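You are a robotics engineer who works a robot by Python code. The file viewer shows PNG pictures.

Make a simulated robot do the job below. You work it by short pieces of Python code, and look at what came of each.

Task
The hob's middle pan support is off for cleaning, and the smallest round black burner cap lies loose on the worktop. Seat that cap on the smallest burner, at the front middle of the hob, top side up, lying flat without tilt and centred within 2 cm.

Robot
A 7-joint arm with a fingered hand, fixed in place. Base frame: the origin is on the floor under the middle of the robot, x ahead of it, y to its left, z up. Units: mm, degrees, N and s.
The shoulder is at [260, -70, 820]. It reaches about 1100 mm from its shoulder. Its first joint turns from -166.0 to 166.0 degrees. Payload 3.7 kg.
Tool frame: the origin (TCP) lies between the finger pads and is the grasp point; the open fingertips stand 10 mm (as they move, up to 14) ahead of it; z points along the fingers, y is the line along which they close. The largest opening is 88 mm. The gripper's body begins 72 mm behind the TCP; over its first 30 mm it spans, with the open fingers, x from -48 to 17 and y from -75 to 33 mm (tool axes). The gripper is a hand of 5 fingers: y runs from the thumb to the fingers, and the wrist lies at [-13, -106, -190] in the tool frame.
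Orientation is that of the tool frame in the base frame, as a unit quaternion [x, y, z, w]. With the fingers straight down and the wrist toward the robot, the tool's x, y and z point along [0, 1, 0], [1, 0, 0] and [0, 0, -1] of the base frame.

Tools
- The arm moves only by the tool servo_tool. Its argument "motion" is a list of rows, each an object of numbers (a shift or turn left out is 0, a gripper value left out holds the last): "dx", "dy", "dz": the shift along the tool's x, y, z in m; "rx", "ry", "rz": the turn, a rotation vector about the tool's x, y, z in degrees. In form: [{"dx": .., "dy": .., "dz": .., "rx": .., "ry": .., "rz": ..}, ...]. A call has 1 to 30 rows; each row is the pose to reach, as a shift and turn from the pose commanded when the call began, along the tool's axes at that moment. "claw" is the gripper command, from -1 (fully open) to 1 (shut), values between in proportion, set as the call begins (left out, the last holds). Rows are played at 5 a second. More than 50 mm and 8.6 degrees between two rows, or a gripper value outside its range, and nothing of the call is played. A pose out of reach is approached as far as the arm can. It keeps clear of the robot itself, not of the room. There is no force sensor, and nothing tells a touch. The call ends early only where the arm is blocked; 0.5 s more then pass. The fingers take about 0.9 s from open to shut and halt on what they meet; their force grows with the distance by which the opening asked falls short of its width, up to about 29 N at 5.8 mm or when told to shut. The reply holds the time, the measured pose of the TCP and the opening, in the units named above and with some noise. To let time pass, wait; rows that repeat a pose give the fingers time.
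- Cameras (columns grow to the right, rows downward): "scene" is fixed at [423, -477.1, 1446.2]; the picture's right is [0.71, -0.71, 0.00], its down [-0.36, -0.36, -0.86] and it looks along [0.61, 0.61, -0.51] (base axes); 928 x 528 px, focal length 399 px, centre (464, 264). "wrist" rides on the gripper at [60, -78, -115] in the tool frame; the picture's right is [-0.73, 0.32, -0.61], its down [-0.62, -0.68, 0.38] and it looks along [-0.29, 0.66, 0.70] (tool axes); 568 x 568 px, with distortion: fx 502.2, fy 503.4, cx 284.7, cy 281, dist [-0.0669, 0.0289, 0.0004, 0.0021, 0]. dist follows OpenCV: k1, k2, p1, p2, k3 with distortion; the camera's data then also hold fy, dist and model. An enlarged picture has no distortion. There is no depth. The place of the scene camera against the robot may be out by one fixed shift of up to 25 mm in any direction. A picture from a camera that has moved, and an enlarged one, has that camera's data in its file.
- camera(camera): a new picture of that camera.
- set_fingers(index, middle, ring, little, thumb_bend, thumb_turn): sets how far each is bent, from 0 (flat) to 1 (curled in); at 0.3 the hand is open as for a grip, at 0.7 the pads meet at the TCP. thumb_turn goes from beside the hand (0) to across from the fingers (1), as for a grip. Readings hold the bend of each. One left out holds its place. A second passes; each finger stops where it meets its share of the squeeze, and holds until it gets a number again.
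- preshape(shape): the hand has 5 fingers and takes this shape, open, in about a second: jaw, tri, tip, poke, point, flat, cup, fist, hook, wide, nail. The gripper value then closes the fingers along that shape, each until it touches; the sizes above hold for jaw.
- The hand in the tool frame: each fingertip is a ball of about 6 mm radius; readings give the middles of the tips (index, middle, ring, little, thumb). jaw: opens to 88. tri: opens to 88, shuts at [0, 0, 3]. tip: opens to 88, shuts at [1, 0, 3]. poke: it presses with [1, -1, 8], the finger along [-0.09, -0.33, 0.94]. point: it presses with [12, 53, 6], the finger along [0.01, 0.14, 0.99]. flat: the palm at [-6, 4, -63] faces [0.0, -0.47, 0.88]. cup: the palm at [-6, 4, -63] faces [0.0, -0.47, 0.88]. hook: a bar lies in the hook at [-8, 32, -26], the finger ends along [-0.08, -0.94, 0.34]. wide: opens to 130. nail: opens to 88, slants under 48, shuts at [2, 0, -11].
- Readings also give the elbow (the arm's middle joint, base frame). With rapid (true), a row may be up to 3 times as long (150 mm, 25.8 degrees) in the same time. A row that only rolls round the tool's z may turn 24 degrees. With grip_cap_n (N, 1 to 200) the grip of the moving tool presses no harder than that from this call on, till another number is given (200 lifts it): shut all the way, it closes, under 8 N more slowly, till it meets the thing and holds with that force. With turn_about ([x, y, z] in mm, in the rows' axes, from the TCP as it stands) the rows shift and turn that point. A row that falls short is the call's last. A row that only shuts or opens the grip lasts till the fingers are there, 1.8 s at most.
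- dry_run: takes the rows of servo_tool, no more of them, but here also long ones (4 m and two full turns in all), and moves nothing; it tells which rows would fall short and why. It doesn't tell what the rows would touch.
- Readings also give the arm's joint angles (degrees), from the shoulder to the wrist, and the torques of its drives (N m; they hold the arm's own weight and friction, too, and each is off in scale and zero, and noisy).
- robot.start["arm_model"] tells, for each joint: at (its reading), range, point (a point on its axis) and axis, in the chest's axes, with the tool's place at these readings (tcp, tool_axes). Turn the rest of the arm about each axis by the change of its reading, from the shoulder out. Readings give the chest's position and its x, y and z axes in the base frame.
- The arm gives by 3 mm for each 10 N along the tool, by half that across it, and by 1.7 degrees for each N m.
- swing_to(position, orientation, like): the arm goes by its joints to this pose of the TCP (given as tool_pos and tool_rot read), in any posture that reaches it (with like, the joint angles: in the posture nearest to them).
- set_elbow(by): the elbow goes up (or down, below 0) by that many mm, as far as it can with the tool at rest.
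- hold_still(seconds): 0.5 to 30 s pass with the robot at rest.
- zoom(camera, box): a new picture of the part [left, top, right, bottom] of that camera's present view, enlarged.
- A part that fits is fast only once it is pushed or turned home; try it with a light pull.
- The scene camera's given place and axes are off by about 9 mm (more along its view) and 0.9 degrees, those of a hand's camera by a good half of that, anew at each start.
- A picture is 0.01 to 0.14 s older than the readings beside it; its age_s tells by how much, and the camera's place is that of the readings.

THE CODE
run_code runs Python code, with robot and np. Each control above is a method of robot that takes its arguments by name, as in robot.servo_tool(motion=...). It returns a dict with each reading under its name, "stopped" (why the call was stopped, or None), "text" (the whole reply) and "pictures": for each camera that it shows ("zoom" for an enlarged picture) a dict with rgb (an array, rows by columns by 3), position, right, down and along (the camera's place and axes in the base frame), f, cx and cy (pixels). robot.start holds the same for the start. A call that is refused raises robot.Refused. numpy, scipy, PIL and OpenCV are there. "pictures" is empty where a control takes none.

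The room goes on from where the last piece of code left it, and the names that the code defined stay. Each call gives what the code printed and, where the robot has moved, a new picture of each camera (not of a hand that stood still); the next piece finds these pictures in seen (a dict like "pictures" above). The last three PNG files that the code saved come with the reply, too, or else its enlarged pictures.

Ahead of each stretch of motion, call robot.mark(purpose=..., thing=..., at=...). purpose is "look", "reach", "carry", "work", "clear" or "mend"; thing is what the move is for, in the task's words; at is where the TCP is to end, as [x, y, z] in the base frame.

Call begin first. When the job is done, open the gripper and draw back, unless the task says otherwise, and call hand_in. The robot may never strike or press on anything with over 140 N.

Request:
begin()

```text
The code runs in /workdir/runs/start0.
time: 0.0
tool_pos: [483.0, 24.8, 1131.2]
tool_rot: [0.707, 0.707, 0.0, 0.0]
opening: 87.9
shape: jaw
bend: [0.3, 0.3, 0.3, 0.3, 0.3, 0.97]
fingertips: [[5.1, 48.9, 2.2], [-9.0, 50.4, 3.2], [-22.7, 50.6, -0.6], [-35.5, 48.1, -15.4], [-0.3, -50.5, 1.5]]
joint angles: [-0.3, -40.9, 11.2, 119.0, 0.6, 64.8, 11.1]
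joint torques: [0.58, 6.86, -1.06, -10.95, -0.24, -0.78, -0.09]
elbow: [-16.4, -65.4, 1201.0]
chest position: [260.0, -1.0, 819.3]
chest axes: [[1.0, -0.0002, -0.0005], [0.0002, 1.0, 0.0002], [0.0005, -0.0002, 1.0]]
at 0 s; pictures: scene, wrist
```

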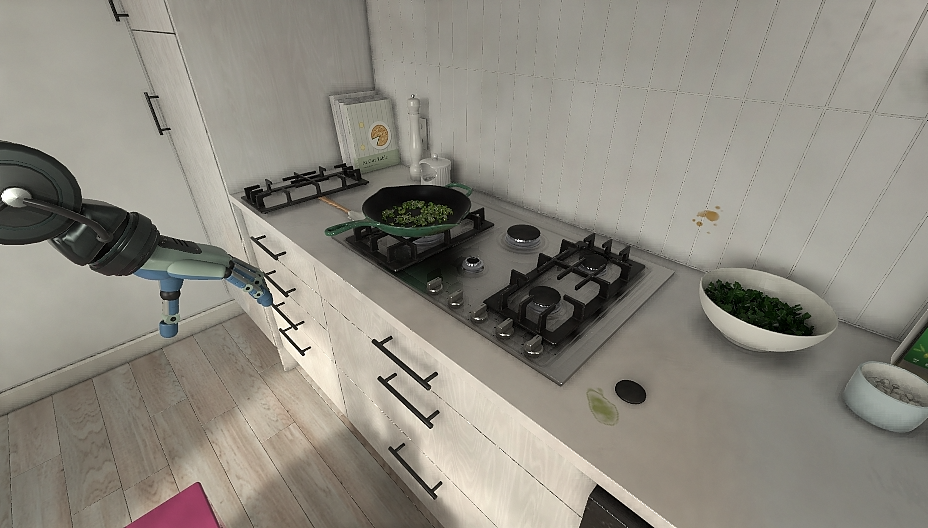

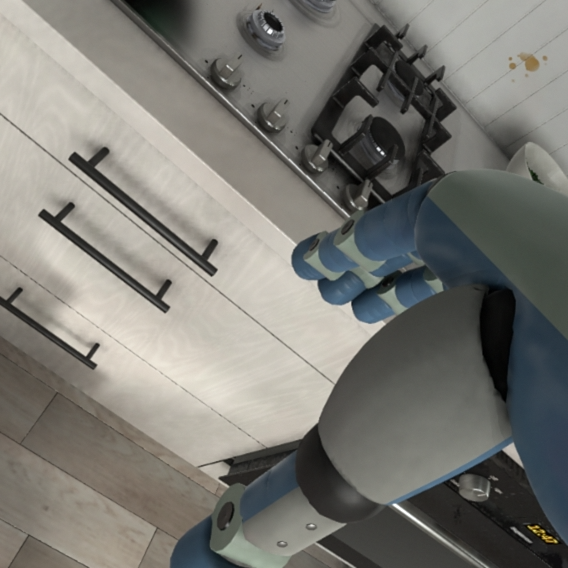

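```python
import json
from PIL import Image
print(robot.start.keys())
for k,v in robot.start['pictures'].items():
    print(k,{a:(b if a!='rgb' else b.shape) for a,b in v.items()})
print(robot.start['arm_model'])
z1=robot.zoom(camera='scene',box=[580,355,680,430])
z2=robot.zoom(camera='scene',box=[420,215,560,305])
z3=robot.zoom(camera='wrist',box=[200,0,350,120])
for z in (z1,z2,z3):
    print({a:(b if a!='rgb' else b.shape) for a,b in z['pictures']['zoom'].items()})
```

```text
dict_keys(['stopped', 'text', 'time', 'tool_pos', 'tool_rot', 'opening', 'shape', 'bend', 'fingertips', 'joint angles', 'joint torques', 'elbow', 'chest position', 'chest axes', 'pictures', 'arm_model'])
scene {'position': array([ 423. , -477.1, 1446.2]), 'right': array([ 0.7059, -0.7083,  0.    ]), 'down': array([-0.3632, -0.3619, -0.8585]), 'along': array([ 0.6081,  0.606 , -0.5128]), 'f': 399.2, 'cx': 464.0, 'cy': 264.0, 'age_s': 0.095, 'rgb': (528, 928, 3)}
wrist {'position': array([ 403.7,   86.1, 1244.3]), 'right': array([ 0.3233, -0.7264,  0.6065]), 'down': array([-0.6812, -0.6235, -0.3837]), 'along': array([ 0.6568, -0.2891, -0.6965]), 'f': 502.2, 'cx': 284.7, 'cy': 281.0, 'fy': 503.4, 'dist': array([-0.0669,  0.0289,  0.0004,  0.0021,  0.    ]), 'model': 'radial', 'age_s': 0.106, 'rgb': (568, 568, 3)}
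{'at': [-0.27, -40.88, 11.19, 119.01, 0.64, 64.77, 11.11], 'range': [[-164.0, 164.0], [-84.0, 118.0], [-147.0, 147.0], [2.0, 147.0], [-164.0, 164.0], [-115.0, 115.0], [-172.0, 172.0]], 'point': [[-0.3, -69.9, -159.5], [-0.4, -69.8, 0.5], [-92.1, -70.2, 106.2], [-274.9, -62.9, 379.8], [-156.1, -35.9, 446.4], [115.4, 13.1, 501.3], [157.6, 13.1, 445.5]], 'axis': [[0.0005, -0.0002, -1.0], [-0.0047, 1.0, -0.0002], [-0.6549, -0.0029, 0.7557], [-0.1513, 0.9803, -0.1273], [0.9651, 0.1743, 0.1953], [-0.1537, 0.9812, -0.1164], [0.6031, -0.0002, -0.7977]], 'slides': [False, False, False, False, False, False, False], 'tcp': [221.6, 25.6, 311.7], 'tool_axes': [[0.0, 1.0, -0.0002], [1.0, 0.0, 0.0016], [0.0016, -0.0002, -1.0]]}
{'position': array([ 423. , -477.1, 1446.2]), 'right': array([ 0.7059, -0.7083,  0.    ]), 'down': array([-0.3632, -0.3619, -0.8585]), 'along': array([ 0.6081,  0.606 , -0.5128]), 'f': 2810.7, 'cx': -704.6, 'cy': -640.6, 'age_s': 0.095, 'rgb': (528, 928, 3)}
{'position': array([ 423. , -477.1, 1446.2]), 'right': array([ 0.7059, -0.7083,  0.    ]), 'down': array([-0.3632, -0.3619, -0.8585]), 'along': array([ 0.6081,  0.606 , -0.5128]), 'f': 2342.2, 'cx': 311.5, 'cy': 287.5, 'age_s': 0.095, 'rgb': (528, 928, 3)}
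{'position': array([ 403.7,   86.1, 1244.3]), 'right': array([ 0.3233, -0.7264,  0.6065]), 'down': array([-0.6812, -0.6235, -0.3837]), 'along': array([ 0.6568, -0.2891, -0.6965]), 'f': 1862.4, 'cx': 322.2, 'cy': 1108.5, 'age_s': 0.106, 'rgb': (568, 568, 3)}
at 0 s; pictures: 002_zoom.png, 003_zoom.png, 004_zoom.png
```

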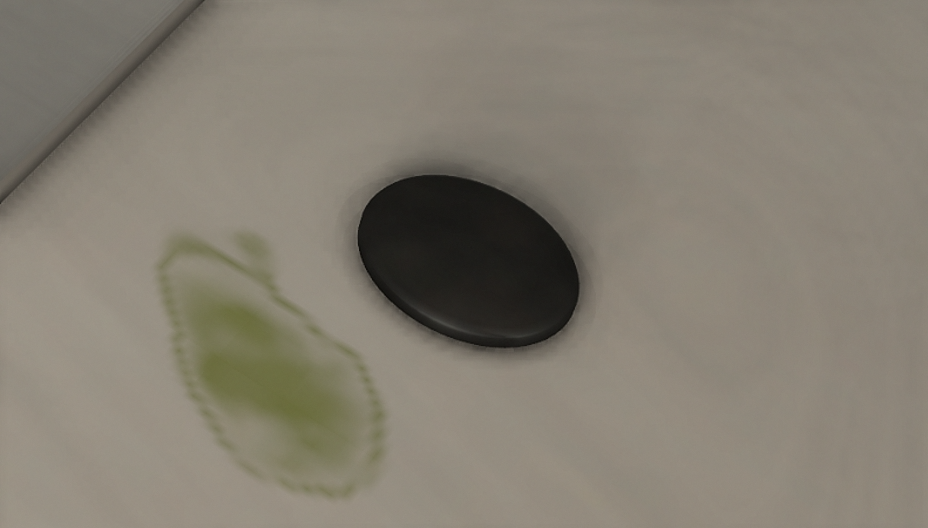

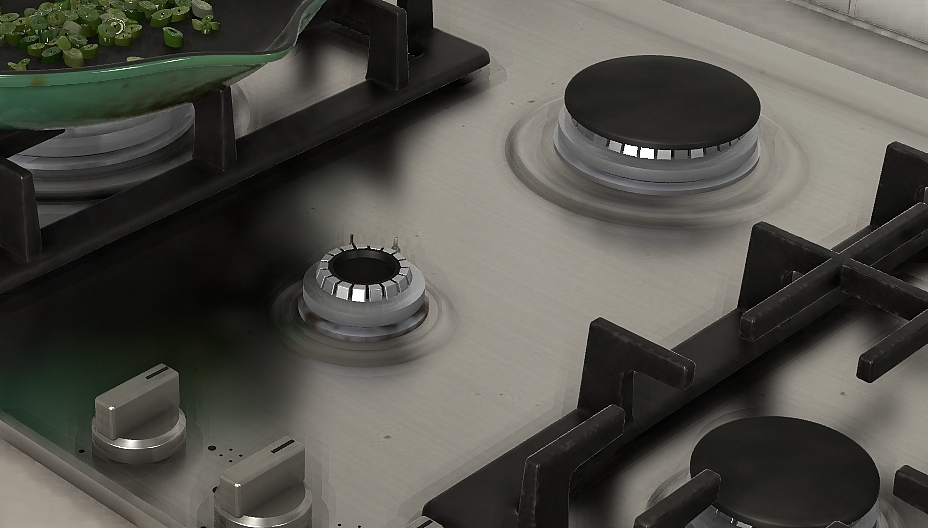

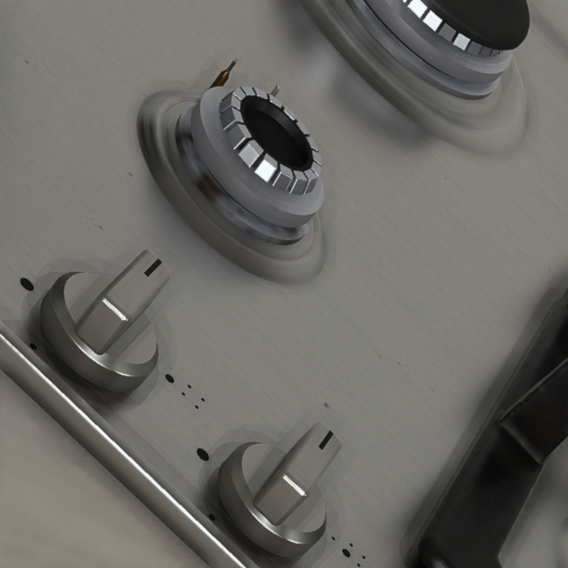

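```python
import cv2
from scipy.spatial.transform import Rotation as R
def ray(p,u,v):
    if 'dist' in p and p.get('dist') is not None:
        K=np.array([[p['f'],0,p['cx']],[0,p.get('fy',p['f']),p['cy']],[0,0,1]])
        x,y=cv2.undistortPoints(np.array([[[u,v]]],float),K,np.array(p['dist']))[0,0]
    else:
        x=(u-p['cx'])/p['f']; y=(v-p['cy'])/p.get('fy',p['f'])
    d=x*np.array(p['right'])+y*np.array(p['down'])+np.array(p['along'])
    return np.array(p['position'],float), d/np.linalg.norm(d)
def tri(*rs):
    A=np.zeros((3,3));b=np.zeros(3)
    for o,d in rs:
        M=np.eye(3)-np.outer(d,d);A+=M;b+=M@o
    X=np.linalg.solve(A,b)
    return X,[np.linalg.norm(np.cross(X-o,d)) for o,d in rs]
def onz(r,z):
    o,d=r;return o+d*(z-o[2])/d[2]
def proj(p,X):
    q=np.array(X,float)-p['position']
    c=np.array([q@p['right'],q@p['down'],q@p['along']])
    if 'dist' in p:
        K=np.array([[p['f'],0,p['cx']],[0,p.get('fy',p['f']),p['cy']],[0,0,1]])
        return cv2.projectPoints(c[None],np.zeros(3),np.zeros(3),K,np.array(p['dist']))[0][0,0]
    return np.array([p['cx']+p['f']*c[0]/c[2],p['cy']+p['f']*c[1]/c[2]])
np.set_printoptions(precision=1,suppress=True)
Z1,Z2,Z3=[z['pictures']['zoom'] for z in (z1,z2,z3)]
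S0=robot.start['pictures']['scene'];W0=robot.start['pictures']['wrist']
print('burner',tri(ray(Z2,364,266),ray(Z3,277,133)))
print('knob mark1',tri(ray(Z2,157,373),ray(Z3,153,267)))
print('knob mark2',tri(ray(Z2,283,446),ray(Z3,326,440)))
print('dot',tri(ray(Z2,212,448),ray(Z3,170,379)))
print('dot',tri(ray(Z2,81,451),ray(Z3,27,284)))
print('tip',tri(ray(Z2,352,234),ray(Z3,235,61)))
print('stain',tri(ray(S0,712,215),ray(W0,531,64)))
print('handle',tri(ray(S0,374,341),ray(W0,73,157)),tri(ray(S0,429,388),ray(W0,214,272)))
for z in (890,900,910,920):
    print(z,onz(ray(Z1,469,258),z), np.linalg.norm(onz(ray(Z1,360,230),z)-onz(ray(Z1,579,288),z)))
z4=robot.zoom(camera='scene',box=[150,220,290,350])
z5=robot.zoom(camera='scene',box=[480,270,700,420])
z6=robot.zoom(camera='wrist',box=[270,170,470,370])
```

```text
burner (array([1057.8,  124.6,  923.2]), [np.float64(10.008058297812504), np.float64(10.008058297812497)])
knob mark1 (array([934. , 121.6, 926.9]), [np.float64(9.273006202846462), np.float64(9.273006202846547)])
knob mark2 (array([933.9,  49.7, 926.8]), [np.float64(9.085001295863593), np.float64(9.08500129586394)])
dot (array([940.1,  97.3, 899.1]), [np.float64(9.488786853345147), np.float64(9.488786853345012)])
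dot (array([912.4, 143.8, 897.4]), [np.float64(1.9877873536761654), np.float64(1.987787353676025)])
tip (array([1078.4,  151.6,  920. ]), [np.float64(10.139603930490658), np.float64(10.13960393049102)])
stain (array([1485.5, -274.9, 1038.6]), [np.float64(10.742875470599696), np.float64(10.742875470599309)])
handle (array([776.4, 183.2, 794.1]), [np.float64(9.9139292548712), np.float64(9.913929254871459)]) (array([777.8, -15.7, 791.8]), [np.float64(8.153451785838888), np.float64(8.153451785838854)])
890 [ 978.8 -339.7  890. ] 51.81252919113834
900 [ 968.8 -342.1  900. ] 50.880984257820536
910 [ 958.8 -344.6  910. ] 49.94943932450262
920 [ 948.8 -347.1  920. ] 49.01789439118486
at 0 s; pictures: 005_zoom.png, 006_zoom.png, 007_zoom.png
```

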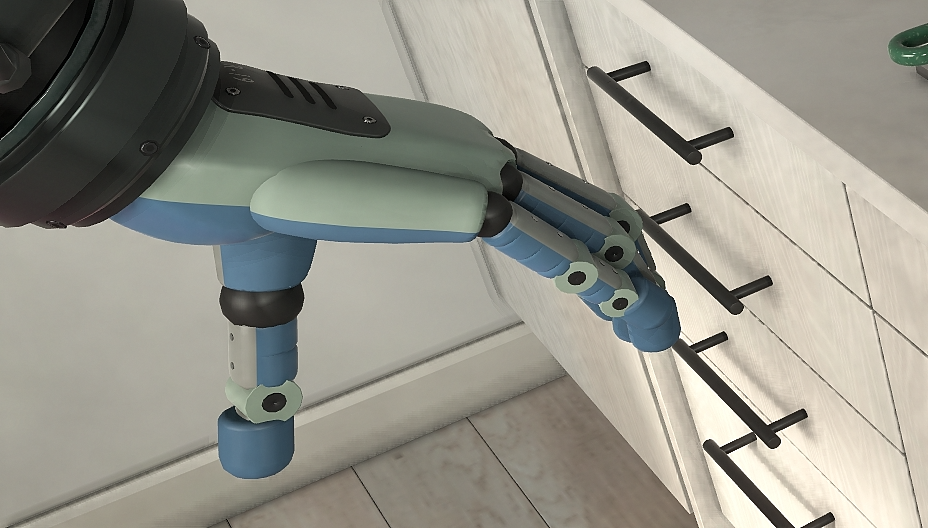

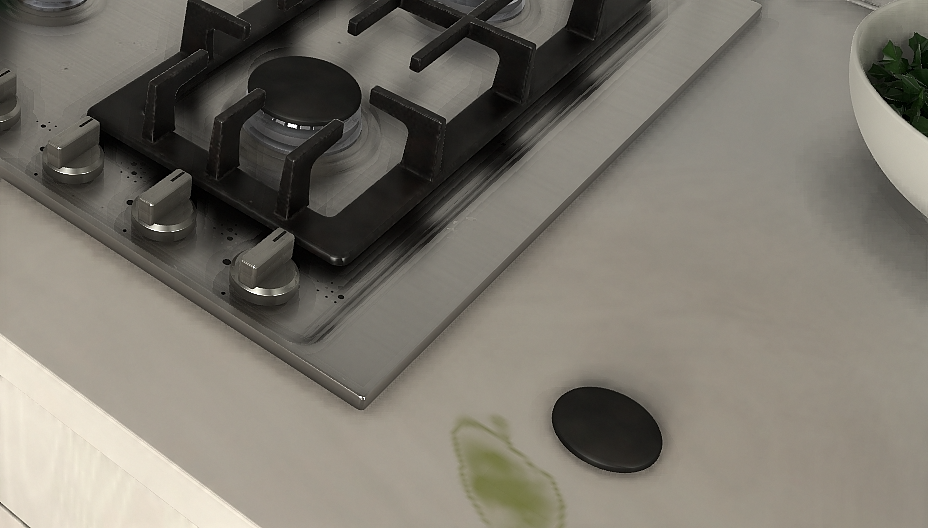

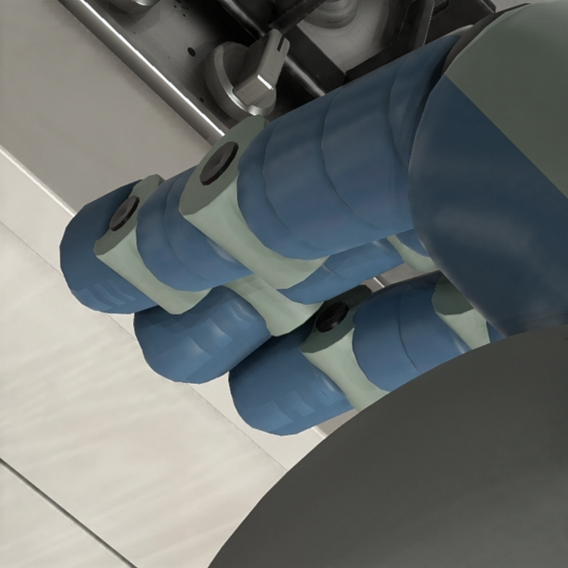

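```python
Z4,Z5,Z6=[z['pictures']['zoom'] for z in (z4,z5,z6)]
def T(r): return np.array(r['tool_pos'],float),R.from_quat(r['tool_rot']).as_matrix()
p0,R0=T(robot.start)
def overlay(p,pts,name,rad=6):
    im=p['rgb'].copy()
    for X in pts:
        uv=proj(p,X); d=(np.array(X)-p['position'])@p['along']
        cv2.circle(im,(int(round(uv[0])),int(round(uv[1]))),max(1,int(rad*p['f']/d)),(255,0,0),1)
        cv2.circle(im,(int(round(uv[0])),int(round(uv[1]))),1,(255,255,0),-1)
        print(uv,round(d))
    Image.fromarray(im).save(name)
tips=[p0+R0@np.array(t) for t in robot.start['fingertips']]
overlay(Z4,tips,'a.png');overlay(Z6,tips,'b.png');overlay(W0,tips+[p0],'c.png')
```

```text
[601.4 327.7] 536
[623.8 346.4] 529
[638.3 354.7] 519
[634.4 337.5] 502
[257.6 476.6] 472
[138.  252.6] 181
[211.8 316.3] 187
[303.1 368.5] 188
[452.5 402.5] 180
[-145.9 1076.8] 117
[319.  258.6] 181
[345.2 281.3] 187
[377.5 299.9] 188
[430.2 311.9] 180
[219.7 547.3] 117
[290.  374.3] 149
at 0 s; pictures: a.png, b.png, c.png
```

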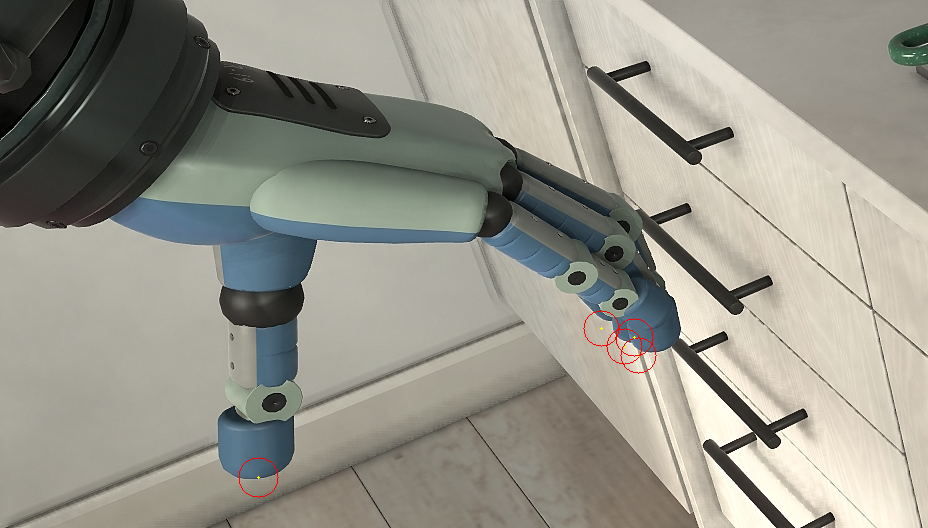

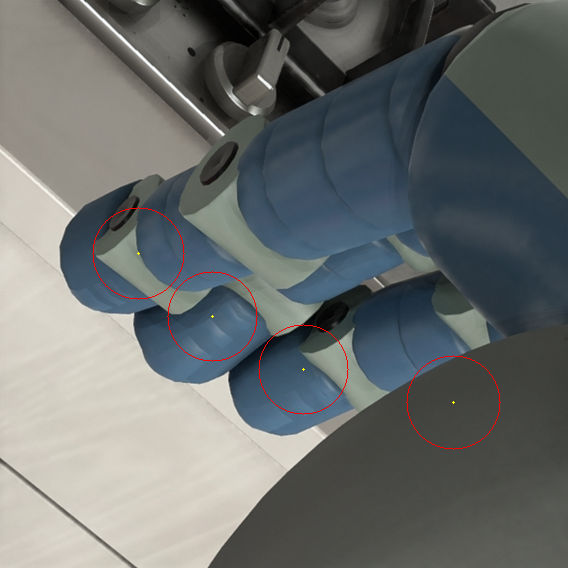

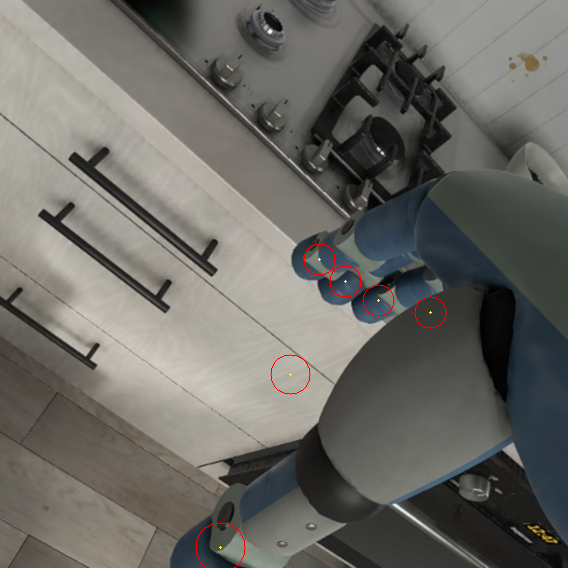

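```python
from scipy.optimize import least_squares
from scipy import ndimage as ndi
def outline(p,seed,thr):
    g=cv2.GaussianBlur(p['rgb'].astype(np.float32).mean(2),(0,0),0.8)
    m=g<thr
    lab,n=ndi.label(m); m=ndi.binary_fill_holes(lab==lab[seed[1],seed[0]])
    cs,_=cv2.findContours(m.astype(np.uint8),cv2.RETR_EXTERNAL,cv2.CHAIN_APPROX_NONE)
    c=max(cs,key=len)[:,0].astype(float)
    cen=c.mean(0); d=c-cen; c=c+0.5*d/np.linalg.norm(d,axis=1)[:,None]
    return c
def projN(p,X):
    q=np.array(X,float)-p['position']
    c=np.stack([q@p['right'],q@p['down'],q@p['along']],1)
    if 'dist' in p:
        K=np.array([[p['f'],0,p['cx']],[0,p.get('fy',p['f']),p['cy']],[0,0,1]])
        return cv2.projectPoints(c,np.zeros(3),np.zeros(3),K,np.array(p['dist']))[0][:,0]
    return np.stack([p['cx']+p['f']*c[:,0]/c[:,2],p['cy']+p['f']*c[:,1]/c[:,2]],1)
th=np.linspace(0,2*np.pi,120,endpoint=False)
def circ(x,y,z,r): return np.stack([x+r*np.cos(th),y+r*np.sin(th),z+0*th],1)
dirs=np.stack([np.cos(th),np.sin(th)],1)
def supp(c): return (c@dirs.T).max(0)
c1=outline(Z1,(469,258),70)
for z0 in (890,900):
    f=lambda a: supp(projN(Z1,np.vstack([circ(a[0],a[1],z0,a[2]),circ(a[0],a[1],z0+a[3],a[2])])))-supp(c1)
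    s=least_squares(f,[965,-343,25,5]);print(s.x,np.std(s.fun))
im=Z1['rgb'][150:370,330:610].astype(float); im=np.clip((im/140)**0.6*255,0,255).astype(np.uint8)
Image.fromarray(cv2.resize(im,None,fx=3.5,fy=3.5,interpolation=cv2.INTER_CUBIC)).save('a.png')

Rdown=np.array([[0,1,0],[1,0,0],[0,0,-1.]])
def Ryaw(d): return R.from_euler('z',d,degrees=True).as_matrix()@Rdown
cmd={'p':p0.copy(),'R':Rdown.copy()}
def rows_for(poses):
    out=[]
    for p,Rm in poses:
        d=cmd['R'].T@(np.array(p)-cmd['p'])/1000
        rv=R.from_matrix(cmd['R'].T@Rm).as_rotvec(degrees=True)
        out.append(dict(dx=float(d[0]),dy=float(d[1]),dz=float(d[2]),rx=float(rv[0]),ry=float(rv[1]),rz=float(rv[2])))
    return out
print(robot.dry_run(motion=rows_for([((850,-260,1070),Ryaw(-20)),((965,-343,980),Ryaw(-20)),((965,-343,905),Ryaw(-20)),((965,-343,1020),Ryaw(-20)),((1057,125,1020),Ryaw(-20)),((1057,125,930),Ryaw(-20))]))['text'])
```

```text
[ 975.9 -340.    25.9    4.4] 0.6386485780365997
[ 966.  -342.5   25.4    4.4] 0.6386485794417041
every row is in reach
fingertips at the last pose, as now bent (base frame): [[1104.0, 114.0, 929.0], [1100.0, 100.0, 928.0], [1095.0, 87.0, 931.0], [1089.0, 75.0, 947.0], [1009.0, 143.0, 929.0]]
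at 0 s; pictures: scene, wrist, a.png
```

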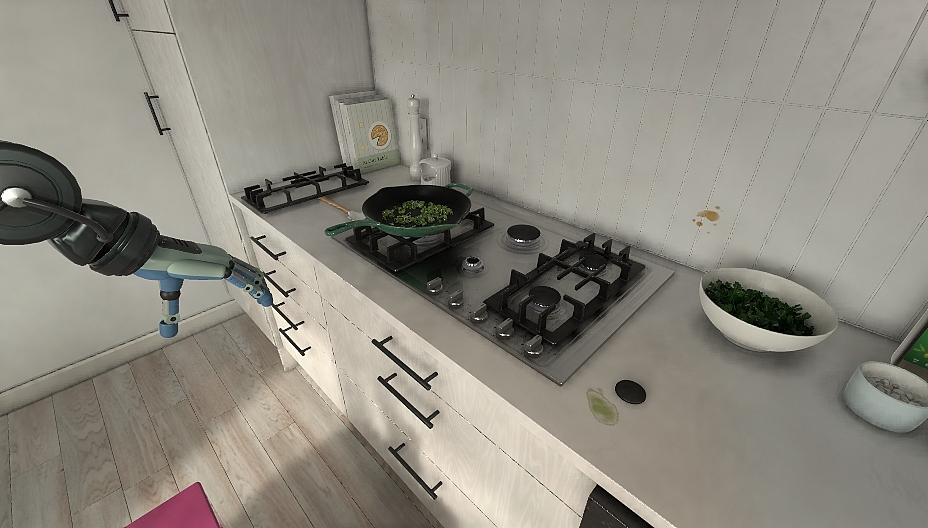

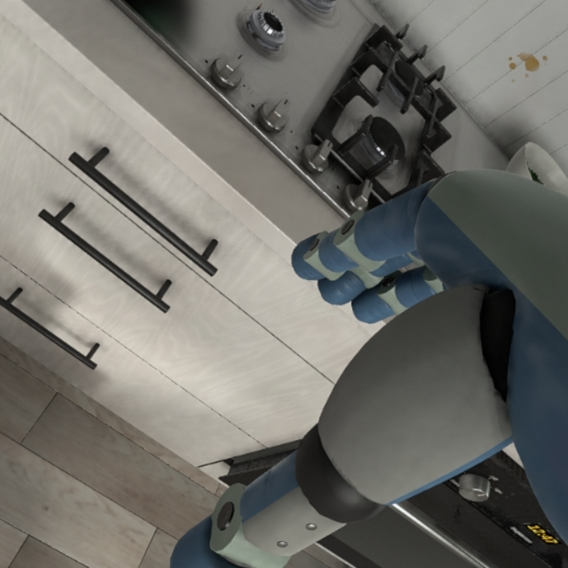

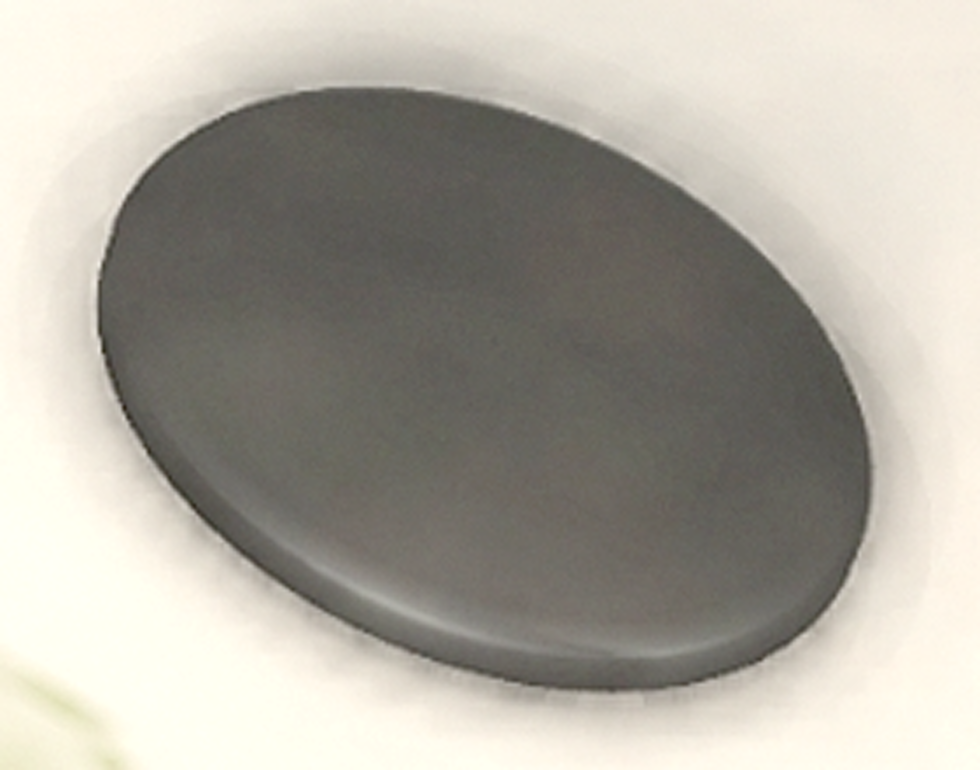

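```python
from scipy.spatial.transform import Slerp
from scipy.interpolate import CubicSpline
def path(way,R1=None,n=10):
    """smooth eased path from the commanded pose through way points"""
    P=np.array([cmd['p']]+[np.array(w,float) for w in way])
    R1=cmd['R'] if R1 is None else R1
    s=np.r_[0,np.cumsum(np.linalg.norm(np.diff(P,axis=0),axis=1))]; s=s/s[-1]
    if len(P)>2:
        from scipy.interpolate import PchipInterpolator
        F=PchipInterpolator(s,P)
    else: F=lambda u:P[0]+u*(P[1]-P[0])
    sl=Slerp([0,1],R.from_matrix([cmd['R'],R1]))
    t=np.arange(1,n+1)/n; u=np.clip(0.4*t+0.6*(3*t**2-2*t**3),0,1)
    return [(np.array(F(a)),sl(a).as_matrix()) for a in u]
log=[]
def go(poses,**kw):
    r=robot.servo_tool(motion=rows_for(poses),**kw)
    cmd['p'],cmd['R']=np.array(poses[-1][0],float),poses[-1][1]
    log.append(r); print(r['text']); print('stopped',r['stopped'],'cmd',cmd['p'])
    return r
robot.mark(purpose='reach',thing='smallest burner cap',at=[870,-275,1050])
r=robot.preshape(shape='tri');print(r['text'])
r1=go(path([(870,-275,1050)],Ryaw(-20),n=14),claw=-0.55)
W1=robot.camera(camera='wrist')['pictures']['wrist']
S1=robot.camera(camera='scene')['pictures']['scene']
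```

```text
time: 0.9
tool_pos: [481.3, 25.1, 1130.7]
tool_rot: [0.707, 0.707, 0.0, 0.0]
opening: 86.5
shape: tri
bend: [0.31, 0.3, 0.92, 0.92, 0.3, 0.97]
fingertips: [[7.1, 48.5, 2.2], [-6.7, 50.0, 2.8], [-21.3, -7.2, -41.2], [-30.3, -7.1, -45.8], [-0.3, -50.5, 1.5]]
joint angles: [-0.3, -40.9, 11.2, 118.9, 0.7, 64.9, 11.2]
joint torques: [0.39, 7.22, -0.91, -10.98, -0.19, -0.77, -0.07]
elbow: [-13.0, -61.2, 1202.2]
chest position: [260.0, -1.0, 819.3]
chest axes: [[1.0, 0.0, -0.0005], [0.0, 1.0, 0.0002], [0.0005, -0.0002, 1.0]]
time: 4.8
tool_pos: [867.5, -274.8, 1051.5]
tool_rot: [0.819, 0.573, 0.001, 0.002]
opening: 66.7
shape: tri
bend: [0.39, 0.39, 0.95, 0.96, 0.4, 0.99]
fingertips: [[7.9, 40.3, 2.7], [-7.4, 40.1, 2.9], [-20.8, -6.8, -46.3], [-31.1, -7.2, -51.7], [0.0, -40.2, 2.0]]
joint angles: [10.0, 9.8, -11.3, 90.3, 3.3, 42.8, -2.2]
joint torques: [0.19, -17.41, 0.18, -11.25, -0.1, -0.65, -0.03]
elbow: [378.0, -97.4, 1271.6]
joints allow a turn about the tool's z of: [130.0, -130.0]
chest position: [260.5, -1.2, 819.2]
chest axes: [[1.0, 0.0, -0.001], [0.0, 1.0, 0.0005], [0.001, -0.0005, 1.0]]
stopped None cmd [ 870. -275. 1050.]
at 5 s; pictures: scene, wrist
```

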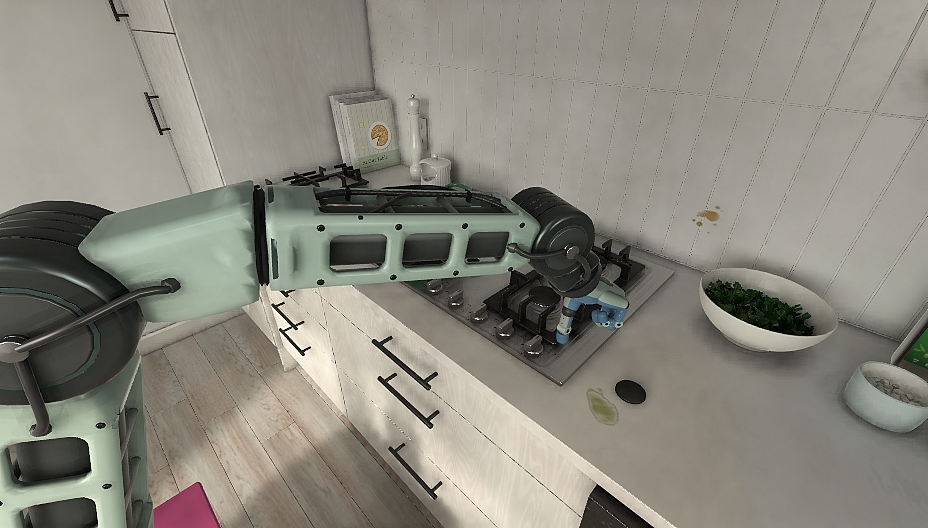

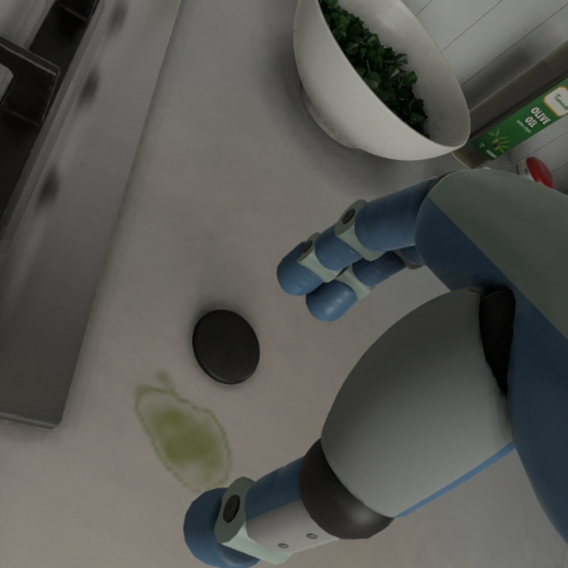

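```python
Z7=robot.zoom(camera='wrist',box=[170,290,285,405])['pictures']['zoom']
Z8=robot.zoom(camera='wrist',box=[20,280,280,540])['pictures']['zoom']
Z9=robot.zoom(camera='scene',box=[530,270,690,360])['pictures']['zoom']
print(W1['position'],Z7['position'],Z8['position'])
c7=outline(Z7,(284,284),52)
for z0 in (890,900,910):
    f=lambda a: supp(projN(Z7,np.vstack([circ(a[0],a[1],z0,a[2]),circ(a[0],a[1],z0+a[3],a[2])])))-supp(c7)
    s=least_squares(f,[965,-343,25,5]);print(z0,s.x,np.std(s.fun))
```

```text
[ 814.1 -191.9 1166.6] [ 814.1 -191.9 1166.6] [ 814.1 -191.9 1166.6]
890 [ 952.8 -345.3   26.8    0.8] 1.7261215924109345
900 [ 947.8 -339.8   25.9    0.8] 1.7261215924106212
910 [ 942.8 -334.2   24.9    0.7] 1.7261215918270565
at 5 s; pictures: 015_zoom.png, 016_zoom.png, 017_zoom.png
```

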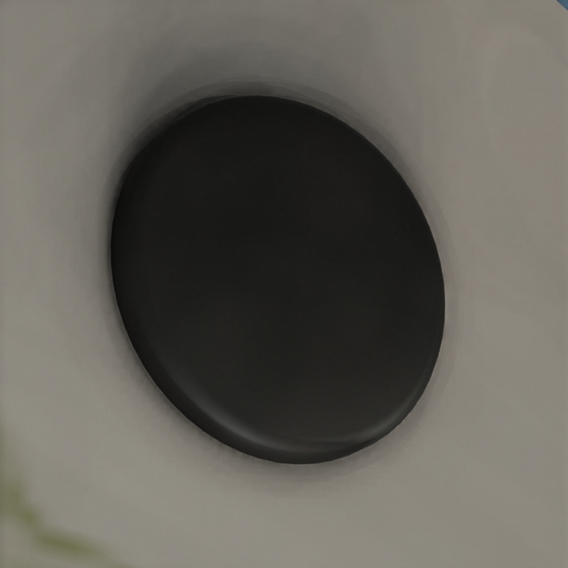

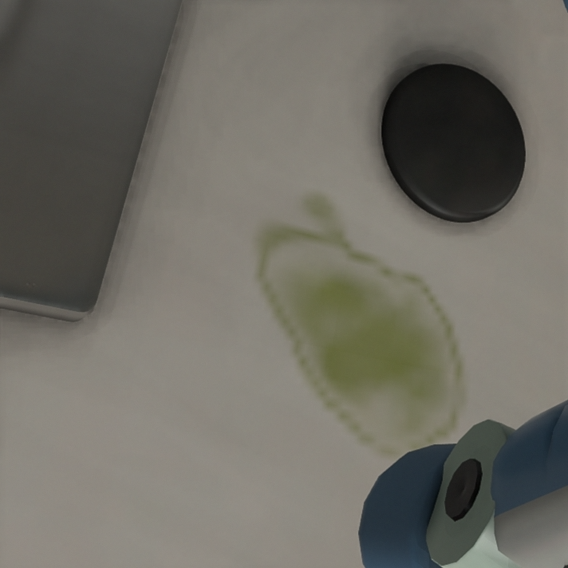

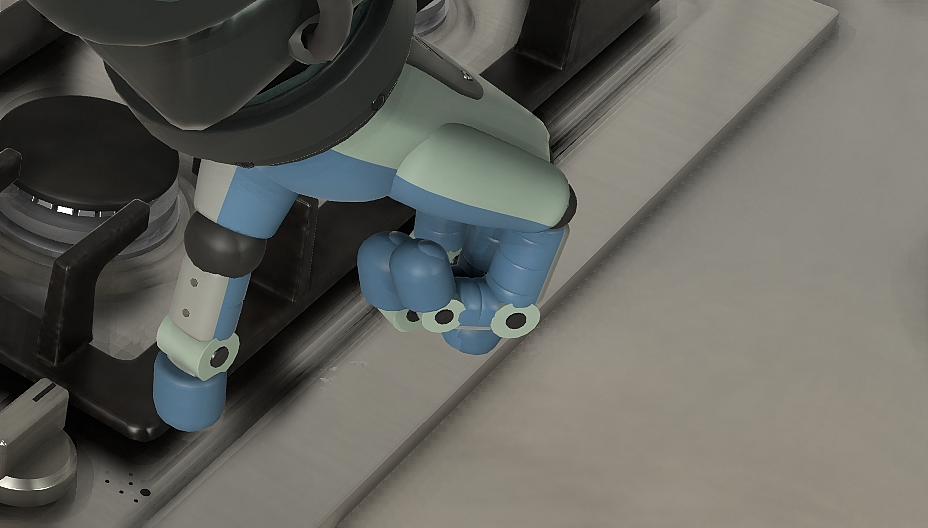

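```python
def outline2(p,seed,thr,win=14):
    c=outline(p,seed,thr); e=cv2.fitEllipse(c.astype(np.float32))
    g=cv2.GaussianBlur(p['rgb'].astype(np.float32).mean(2),(0,0),1.0)
    (cx,cy),(a,b),an=e; an=np.radians(an); out=[]
    for t in np.linspace(0,2*np.pi,240,endpoint=False):
        v=np.array([a/2*np.cos(t),b/2*np.sin(t)]); v=np.array([[np.cos(an),-np.sin(an)],[np.sin(an),np.cos(an)]])@v
        L=np.linalg.norm(v); d=v/L; s=np.arange(L-win,L+win,0.25)
        pr=ndi.map_coordinates(g,[cy+s*d[1],cx+s*d[0]],order=1)
        k=np.argmax(ndi.gaussian_filter1d(pr,3,order=1)); out.append([cx+s[k]*d[0],cy+s[k]*d[1]])
    return np.array(out)
c7=outline2(Z7,(284,284),45); c1=outline2(Z1,(469,258),70,6)
def capfit(p,c,z0):
    f=lambda a: supp(projN(p,np.vstack([circ(a[0],a[1],z0,a[2]),circ(a[0],a[1],z0+a[3],a[2])])))-supp(c)
    s=least_squares(f,[955,-343,25,5],loss='soft_l1');return s.x,round(np.std(s.fun),2)
print(capfit(Z7,c7,900),capfit(Z1,c1,900))
robot.mark(purpose='reach',thing='smallest burner cap',at=[948,-340,950])
r2=go(path([(935,-329,995),(948,-340,952)],n=7))
W2=robot.camera(camera='wrist')['pictures']['wrist']
print(proj(W2,(948,-340,902)))
```

```text
(array([ 947.7, -339.9,   25.8,    1. ]), np.float64(2.5)) (array([ 966.6, -342.3,   25.4,    3.4]), np.float64(0.48))
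time: 6.6
tool_pos: [947.4, -339.3, 951.8]
tool_rot: [0.819, 0.573, 0.0, 0.001]
opening: 66.7
shape: tri
bend: [0.39, 0.39, 0.95, 0.96, 0.4, 0.99]
fingertips: [[7.9, 40.3, 2.7], [-7.4, 40.1, 2.9], [-20.8, -6.8, -46.3], [-31.1, -7.2, -51.7], [0.0, -40.2, 2.0]]
joint angles: [16.3, 23.8, -9.2, 84.4, 10.2, 35.2, -9.9]
joint torques: [0.35, -24.89, 0.23, -11.29, 0.08, -0.83, -0.09]
elbow: [470.4, -139.1, 1229.2]
joints allow a turn about the tool's z of: [130.0, -120.0]
chest position: [261.2, -0.2, 820.0]
chest axes: [[1.0, 0.0, -0.0013], [0.0, 1.0, 0.0007], [0.0013, -0.0007, 1.0]]
stopped None cmd [ 948. -340.  952.]
[202.5 405.5]
at 7 s; pictures: scene, wrist
```

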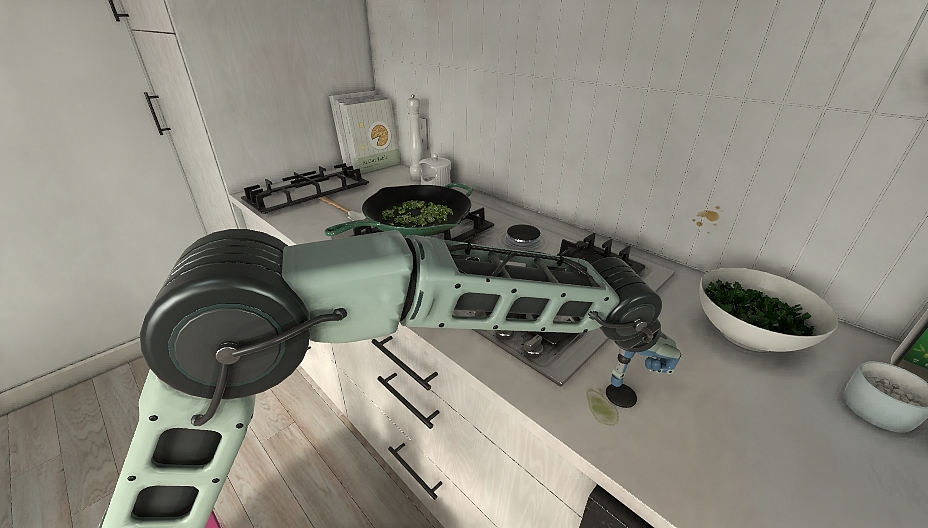

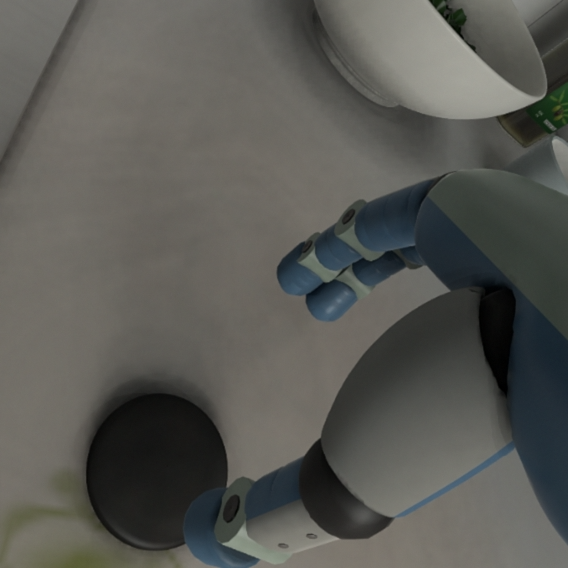

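```python
Z10=robot.zoom(camera='scene',box=[580,355,680,430])['pictures']['zoom']
Z11=robot.zoom(camera='wrist',box=[0,340,260,568])['pictures']['zoom']
Z12=robot.zoom(camera='scene',box=[560,320,720,430])['pictures']['zoom']
W2b=robot.camera(camera='wrist')['pictures']['wrist']
print(W2b['position'],W2['position'])
print(np.abs(W2b['rgb'].astype(int)-W2['rgb']).mean())
```

```text
[ 892.8 -255.4 1067.3] [ 892.8 -255.6 1067.2]
7.622144250479402
at 7 s; pictures: 021_zoom.png, 022_zoom.png, 023_zoom.png
```

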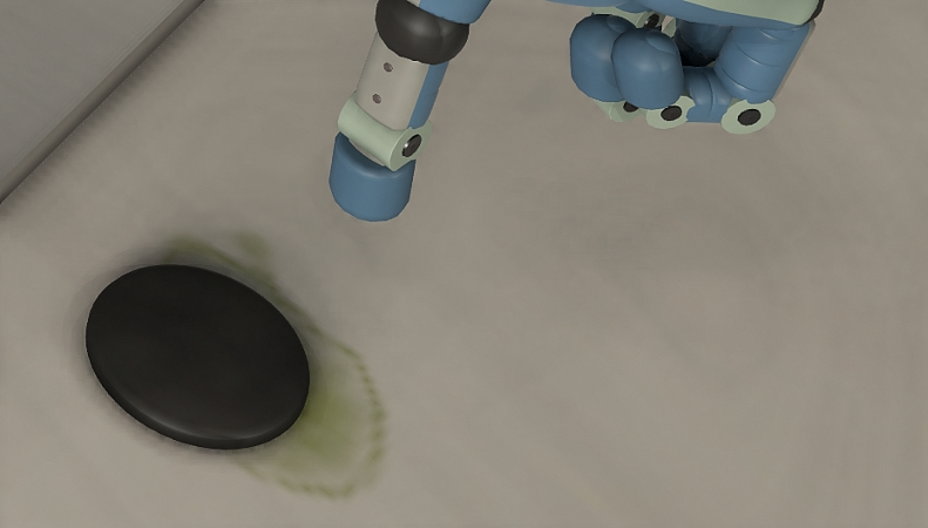

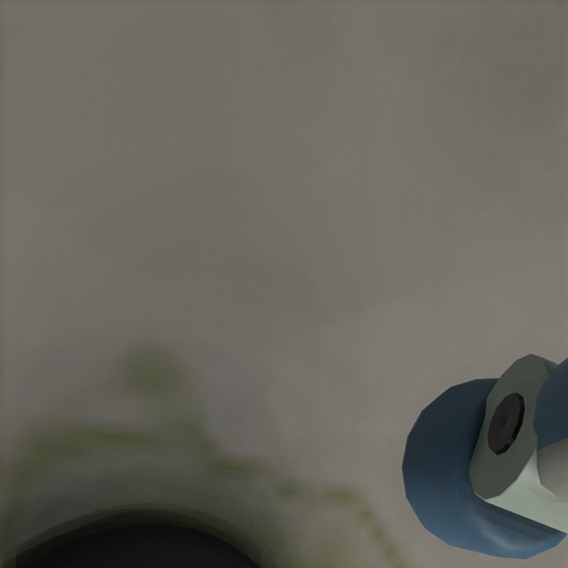

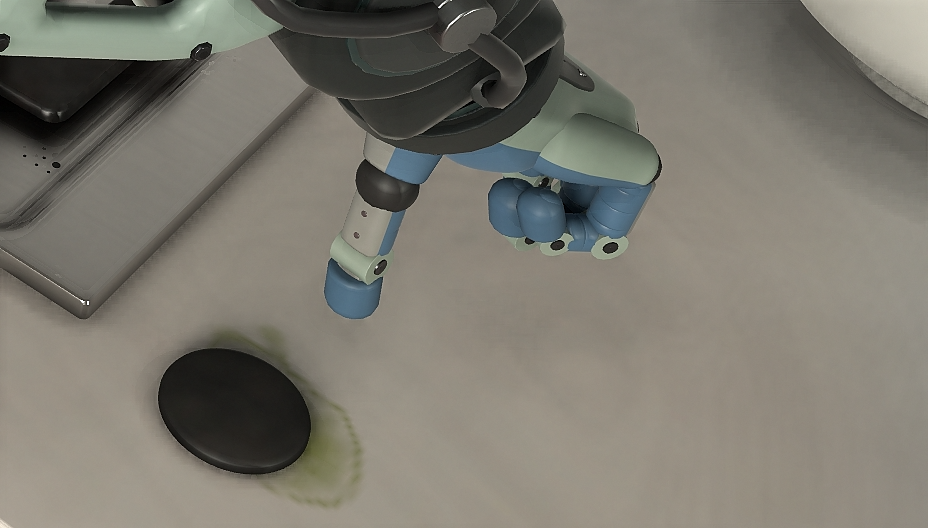

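```python
c10=outline2(Z10,(197,356),70,6);print(capfit(Z10,c10,900))
import time
for i in range(2):
    time.sleep(0.4)
    z=robot.zoom(camera='scene',box=[570,360,670,435]);Z13=z['pictures']['zoom']
    uv=proj(Z13,np.r_[capfit(Z10,c10,900)[0][:2],902]).astype(int)
    c13=outline2(Z13,uv,70,6);print(z.get('time'),capfit(Z13,c13,900))
Image.fromarray(W2b['rgb']).save('a.png')
```

```text
(array([ 896.6, -308.8,   25.6,   -3.4]), np.float64(0.45))
None (array([ 896.6, -308.8,   25.6,   -3.4]), np.float64(0.44))
None (array([ 896.6, -308.8,   25.6,   -3.4]), np.float64(0.44))
at 7 s; pictures: a.png
```

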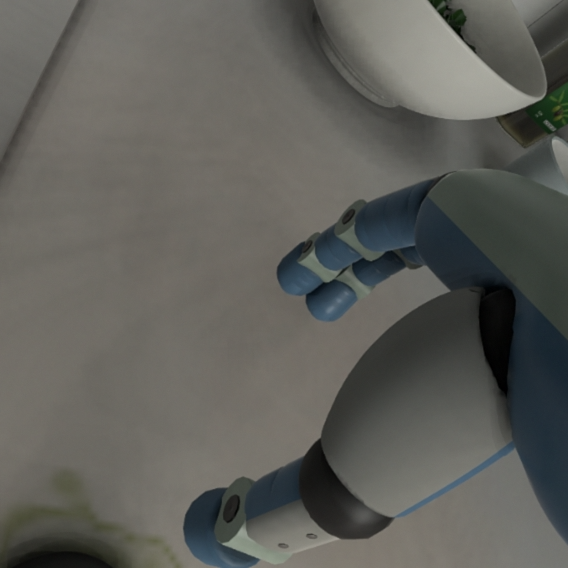

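```python
print(tri(ray(Z8,318,208),ray(Z11,152,372)))
print('scene',onz(ray(Z1,249,243),900))
def ortho(p,z,x0,x1,y0,y1,res=0.25):
    xs=np.arange(x1,x0,-res);ys=np.arange(y1,y0,-res)
    X,Y=np.meshgrid(xs,ys,indexing='ij')
    uv=projN(p,np.stack([X.ravel(),Y.ravel(),np.full(X.size,float(z))],1)).reshape(X.shape+(2,)).astype(np.float32)
    return cv2.remap(p['rgb'],uv[...,0],uv[...,1],cv2.INTER_LINEAR)
def green(im):
    im=im.astype(float);return (im[...,1]-im[...,2])/(im.sum(2)+1)
def blob(p,uv,rad):
    g=ndi.gaussian_filter(green(p['rgb']),2); Y,X=np.mgrid[:g.shape[0],:g.shape[1]]
    m=(X-uv[0])**2+(Y-uv[1])**2<rad**2
    w=np.clip(g-(g[m].min()+0.6*(g[m].max()-g[m].min())),0,None)*m
    return (w*X).sum()/w.sum(),(w*Y).sum()/w.sum()
b8=blob(Z8,(318,208),20);b11=blob(Z11,(152,372),38);b1=blob(Z1,(249,243),22)
print(b8,b11,b1); X,e=tri(ray(Z8,*b8),ray(Z11,*b11));print(X,e)
ims=[ortho(p,X[2],830,990,-380,-250,0.4) for p in (W1,W2,W2b)]
Image.fromarray(np.hstack(ims)).save('a.png')
for nm,r_,Z in (('r1',r1,Z9),('r2',r2,Z12),('r2',r2,Z10)):
    p,Rm=T(r_); print(nm,proj(Z,p+Rm@np.array(r_['fingertips'][4])))
```

```text
(array([ 914. , -298.5,  902.9]), [np.float64(0.5314282465660835), np.float64(0.5314282465661966)])
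scene [ 934.8 -301.3  900. ]
(np.float64(319.4623595715718), np.float64(208.7879190261419)) (np.float64(152.29928811169847), np.float64(376.91756615020716)) (np.float64(252.6153037894425), np.float64(247.0124195526809))
[ 913.1 -298.1  904.8] [np.float64(0.5068499117631243), np.float64(0.5068499117630507)]
r1 [150.8 425.1]
r2 [323.7 311.8]
r2 [328.7 210.9]
at 7 s; pictures: a.png
```

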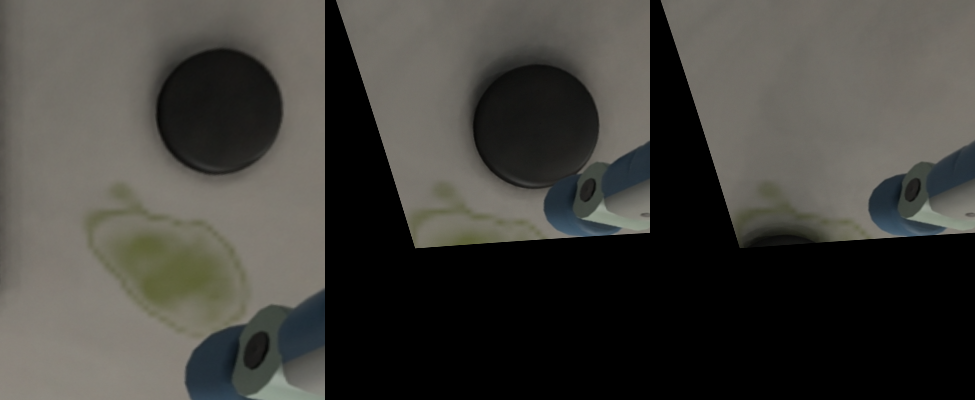

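```python
Z14=robot.zoom(camera='wrist',box=[260,215,380,335])['pictures']['zoom']
Z15=robot.zoom(camera='wrist',box=[170,448,290,568])['pictures']['zoom']
p2,R2=T(r2)
tips=[p2+R2@np.array(t) for t in r2['fingertips']]
overlay(Z14,tips[:2],'a.png');overlay(Z15,tips[4:],'b.png');overlay(Z10,tips,'c.png')
print(R2.T@(Z14['position']-p2))
```

```text
[181.2 259.8] 176
[323.  388.9] 181
[265.8 249.7] 125
[562.7  80.5] 678
[611.9 124.2] 666
[555.8  71.7] 614
[597.3  85.6] 603
[328.7 210.9] 642
[  60.   -79.9 -115.7]
at 7 s; pictures: a.png, b.png, c.png
```

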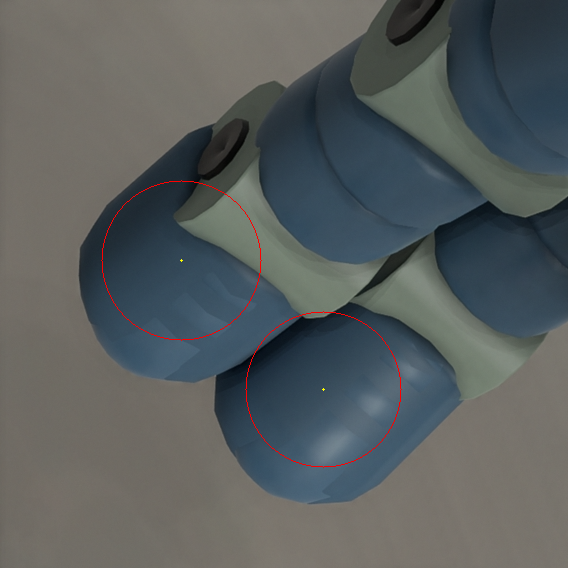

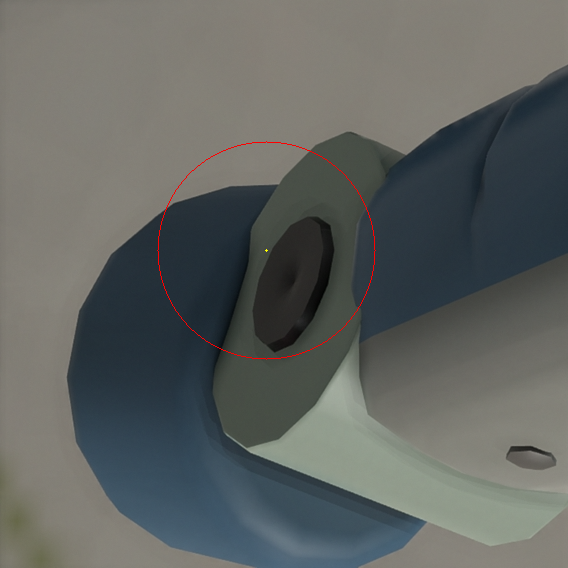

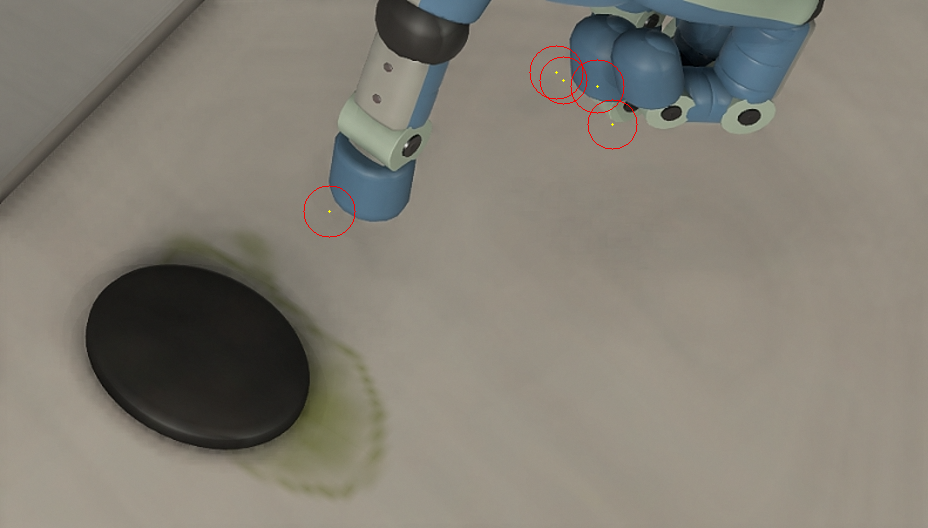

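```python
print('edge',onz(ray(S0,550,434),900),onz(ray(S0,440,345),900))
robot.mark(purpose='reach',thing='smallest burner cap',at=[877,-305,932])
r3=go(path([(895,-313,945),(877,-305,932)],n=6))
W3=robot.camera(camera='wrist')['pictures']['wrist']
uv=proj(W3,(876,-306,906));print(uv)
Z16=robot.zoom(camera='wrist',box=[int(uv[0]-120),int(uv[1]-120),int(uv[0]+120),int(uv[1]+120)])['pictures']['zoom']
Z17=robot.zoom(camera='scene',box=[555,355,665,435])['pictures']['zoom']
```

```text
edge [ 799.5 -291.   900. ] [814.1 -19.8 900. ]
time: 8.7
tool_pos: [876.8, -305.7, 930.8]
tool_rot: [0.819, 0.573, 0.001, 0.002]
opening: 66.7
shape: tri
bend: [0.39, 0.39, 0.95, 0.96, 0.4, 0.99]
fingertips: [[7.9, 40.3, 2.7], [-7.4, 40.1, 2.9], [-20.8, -6.8, -46.3], [-31.1, -7.2, -51.7], [0.0, -40.2, 2.0]]
joint angles: [14.5, 15.0, -9.5, 100.4, 9.0, 27.8, -9.4]
joint torques: [0.73, -19.79, 0.37, -11.5, 0.06, -0.61, -0.09]
elbow: [414.9, -116.9, 1258.5]
joints allow a turn about the tool's z of: [150.0, -150.0]
chest position: [261.1, -0.1, 820.1]
chest axes: [[1.0, 0.0, -0.0011], [0.0, 1.0, 0.0006], [0.0011, -0.0006, 1.0]]
stopped None cmd [ 877. -305.  932.]
[240.3 400.4]
at 9 s; pictures: scene, wrist, 031_zoom.png, 032_zoom.png
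```

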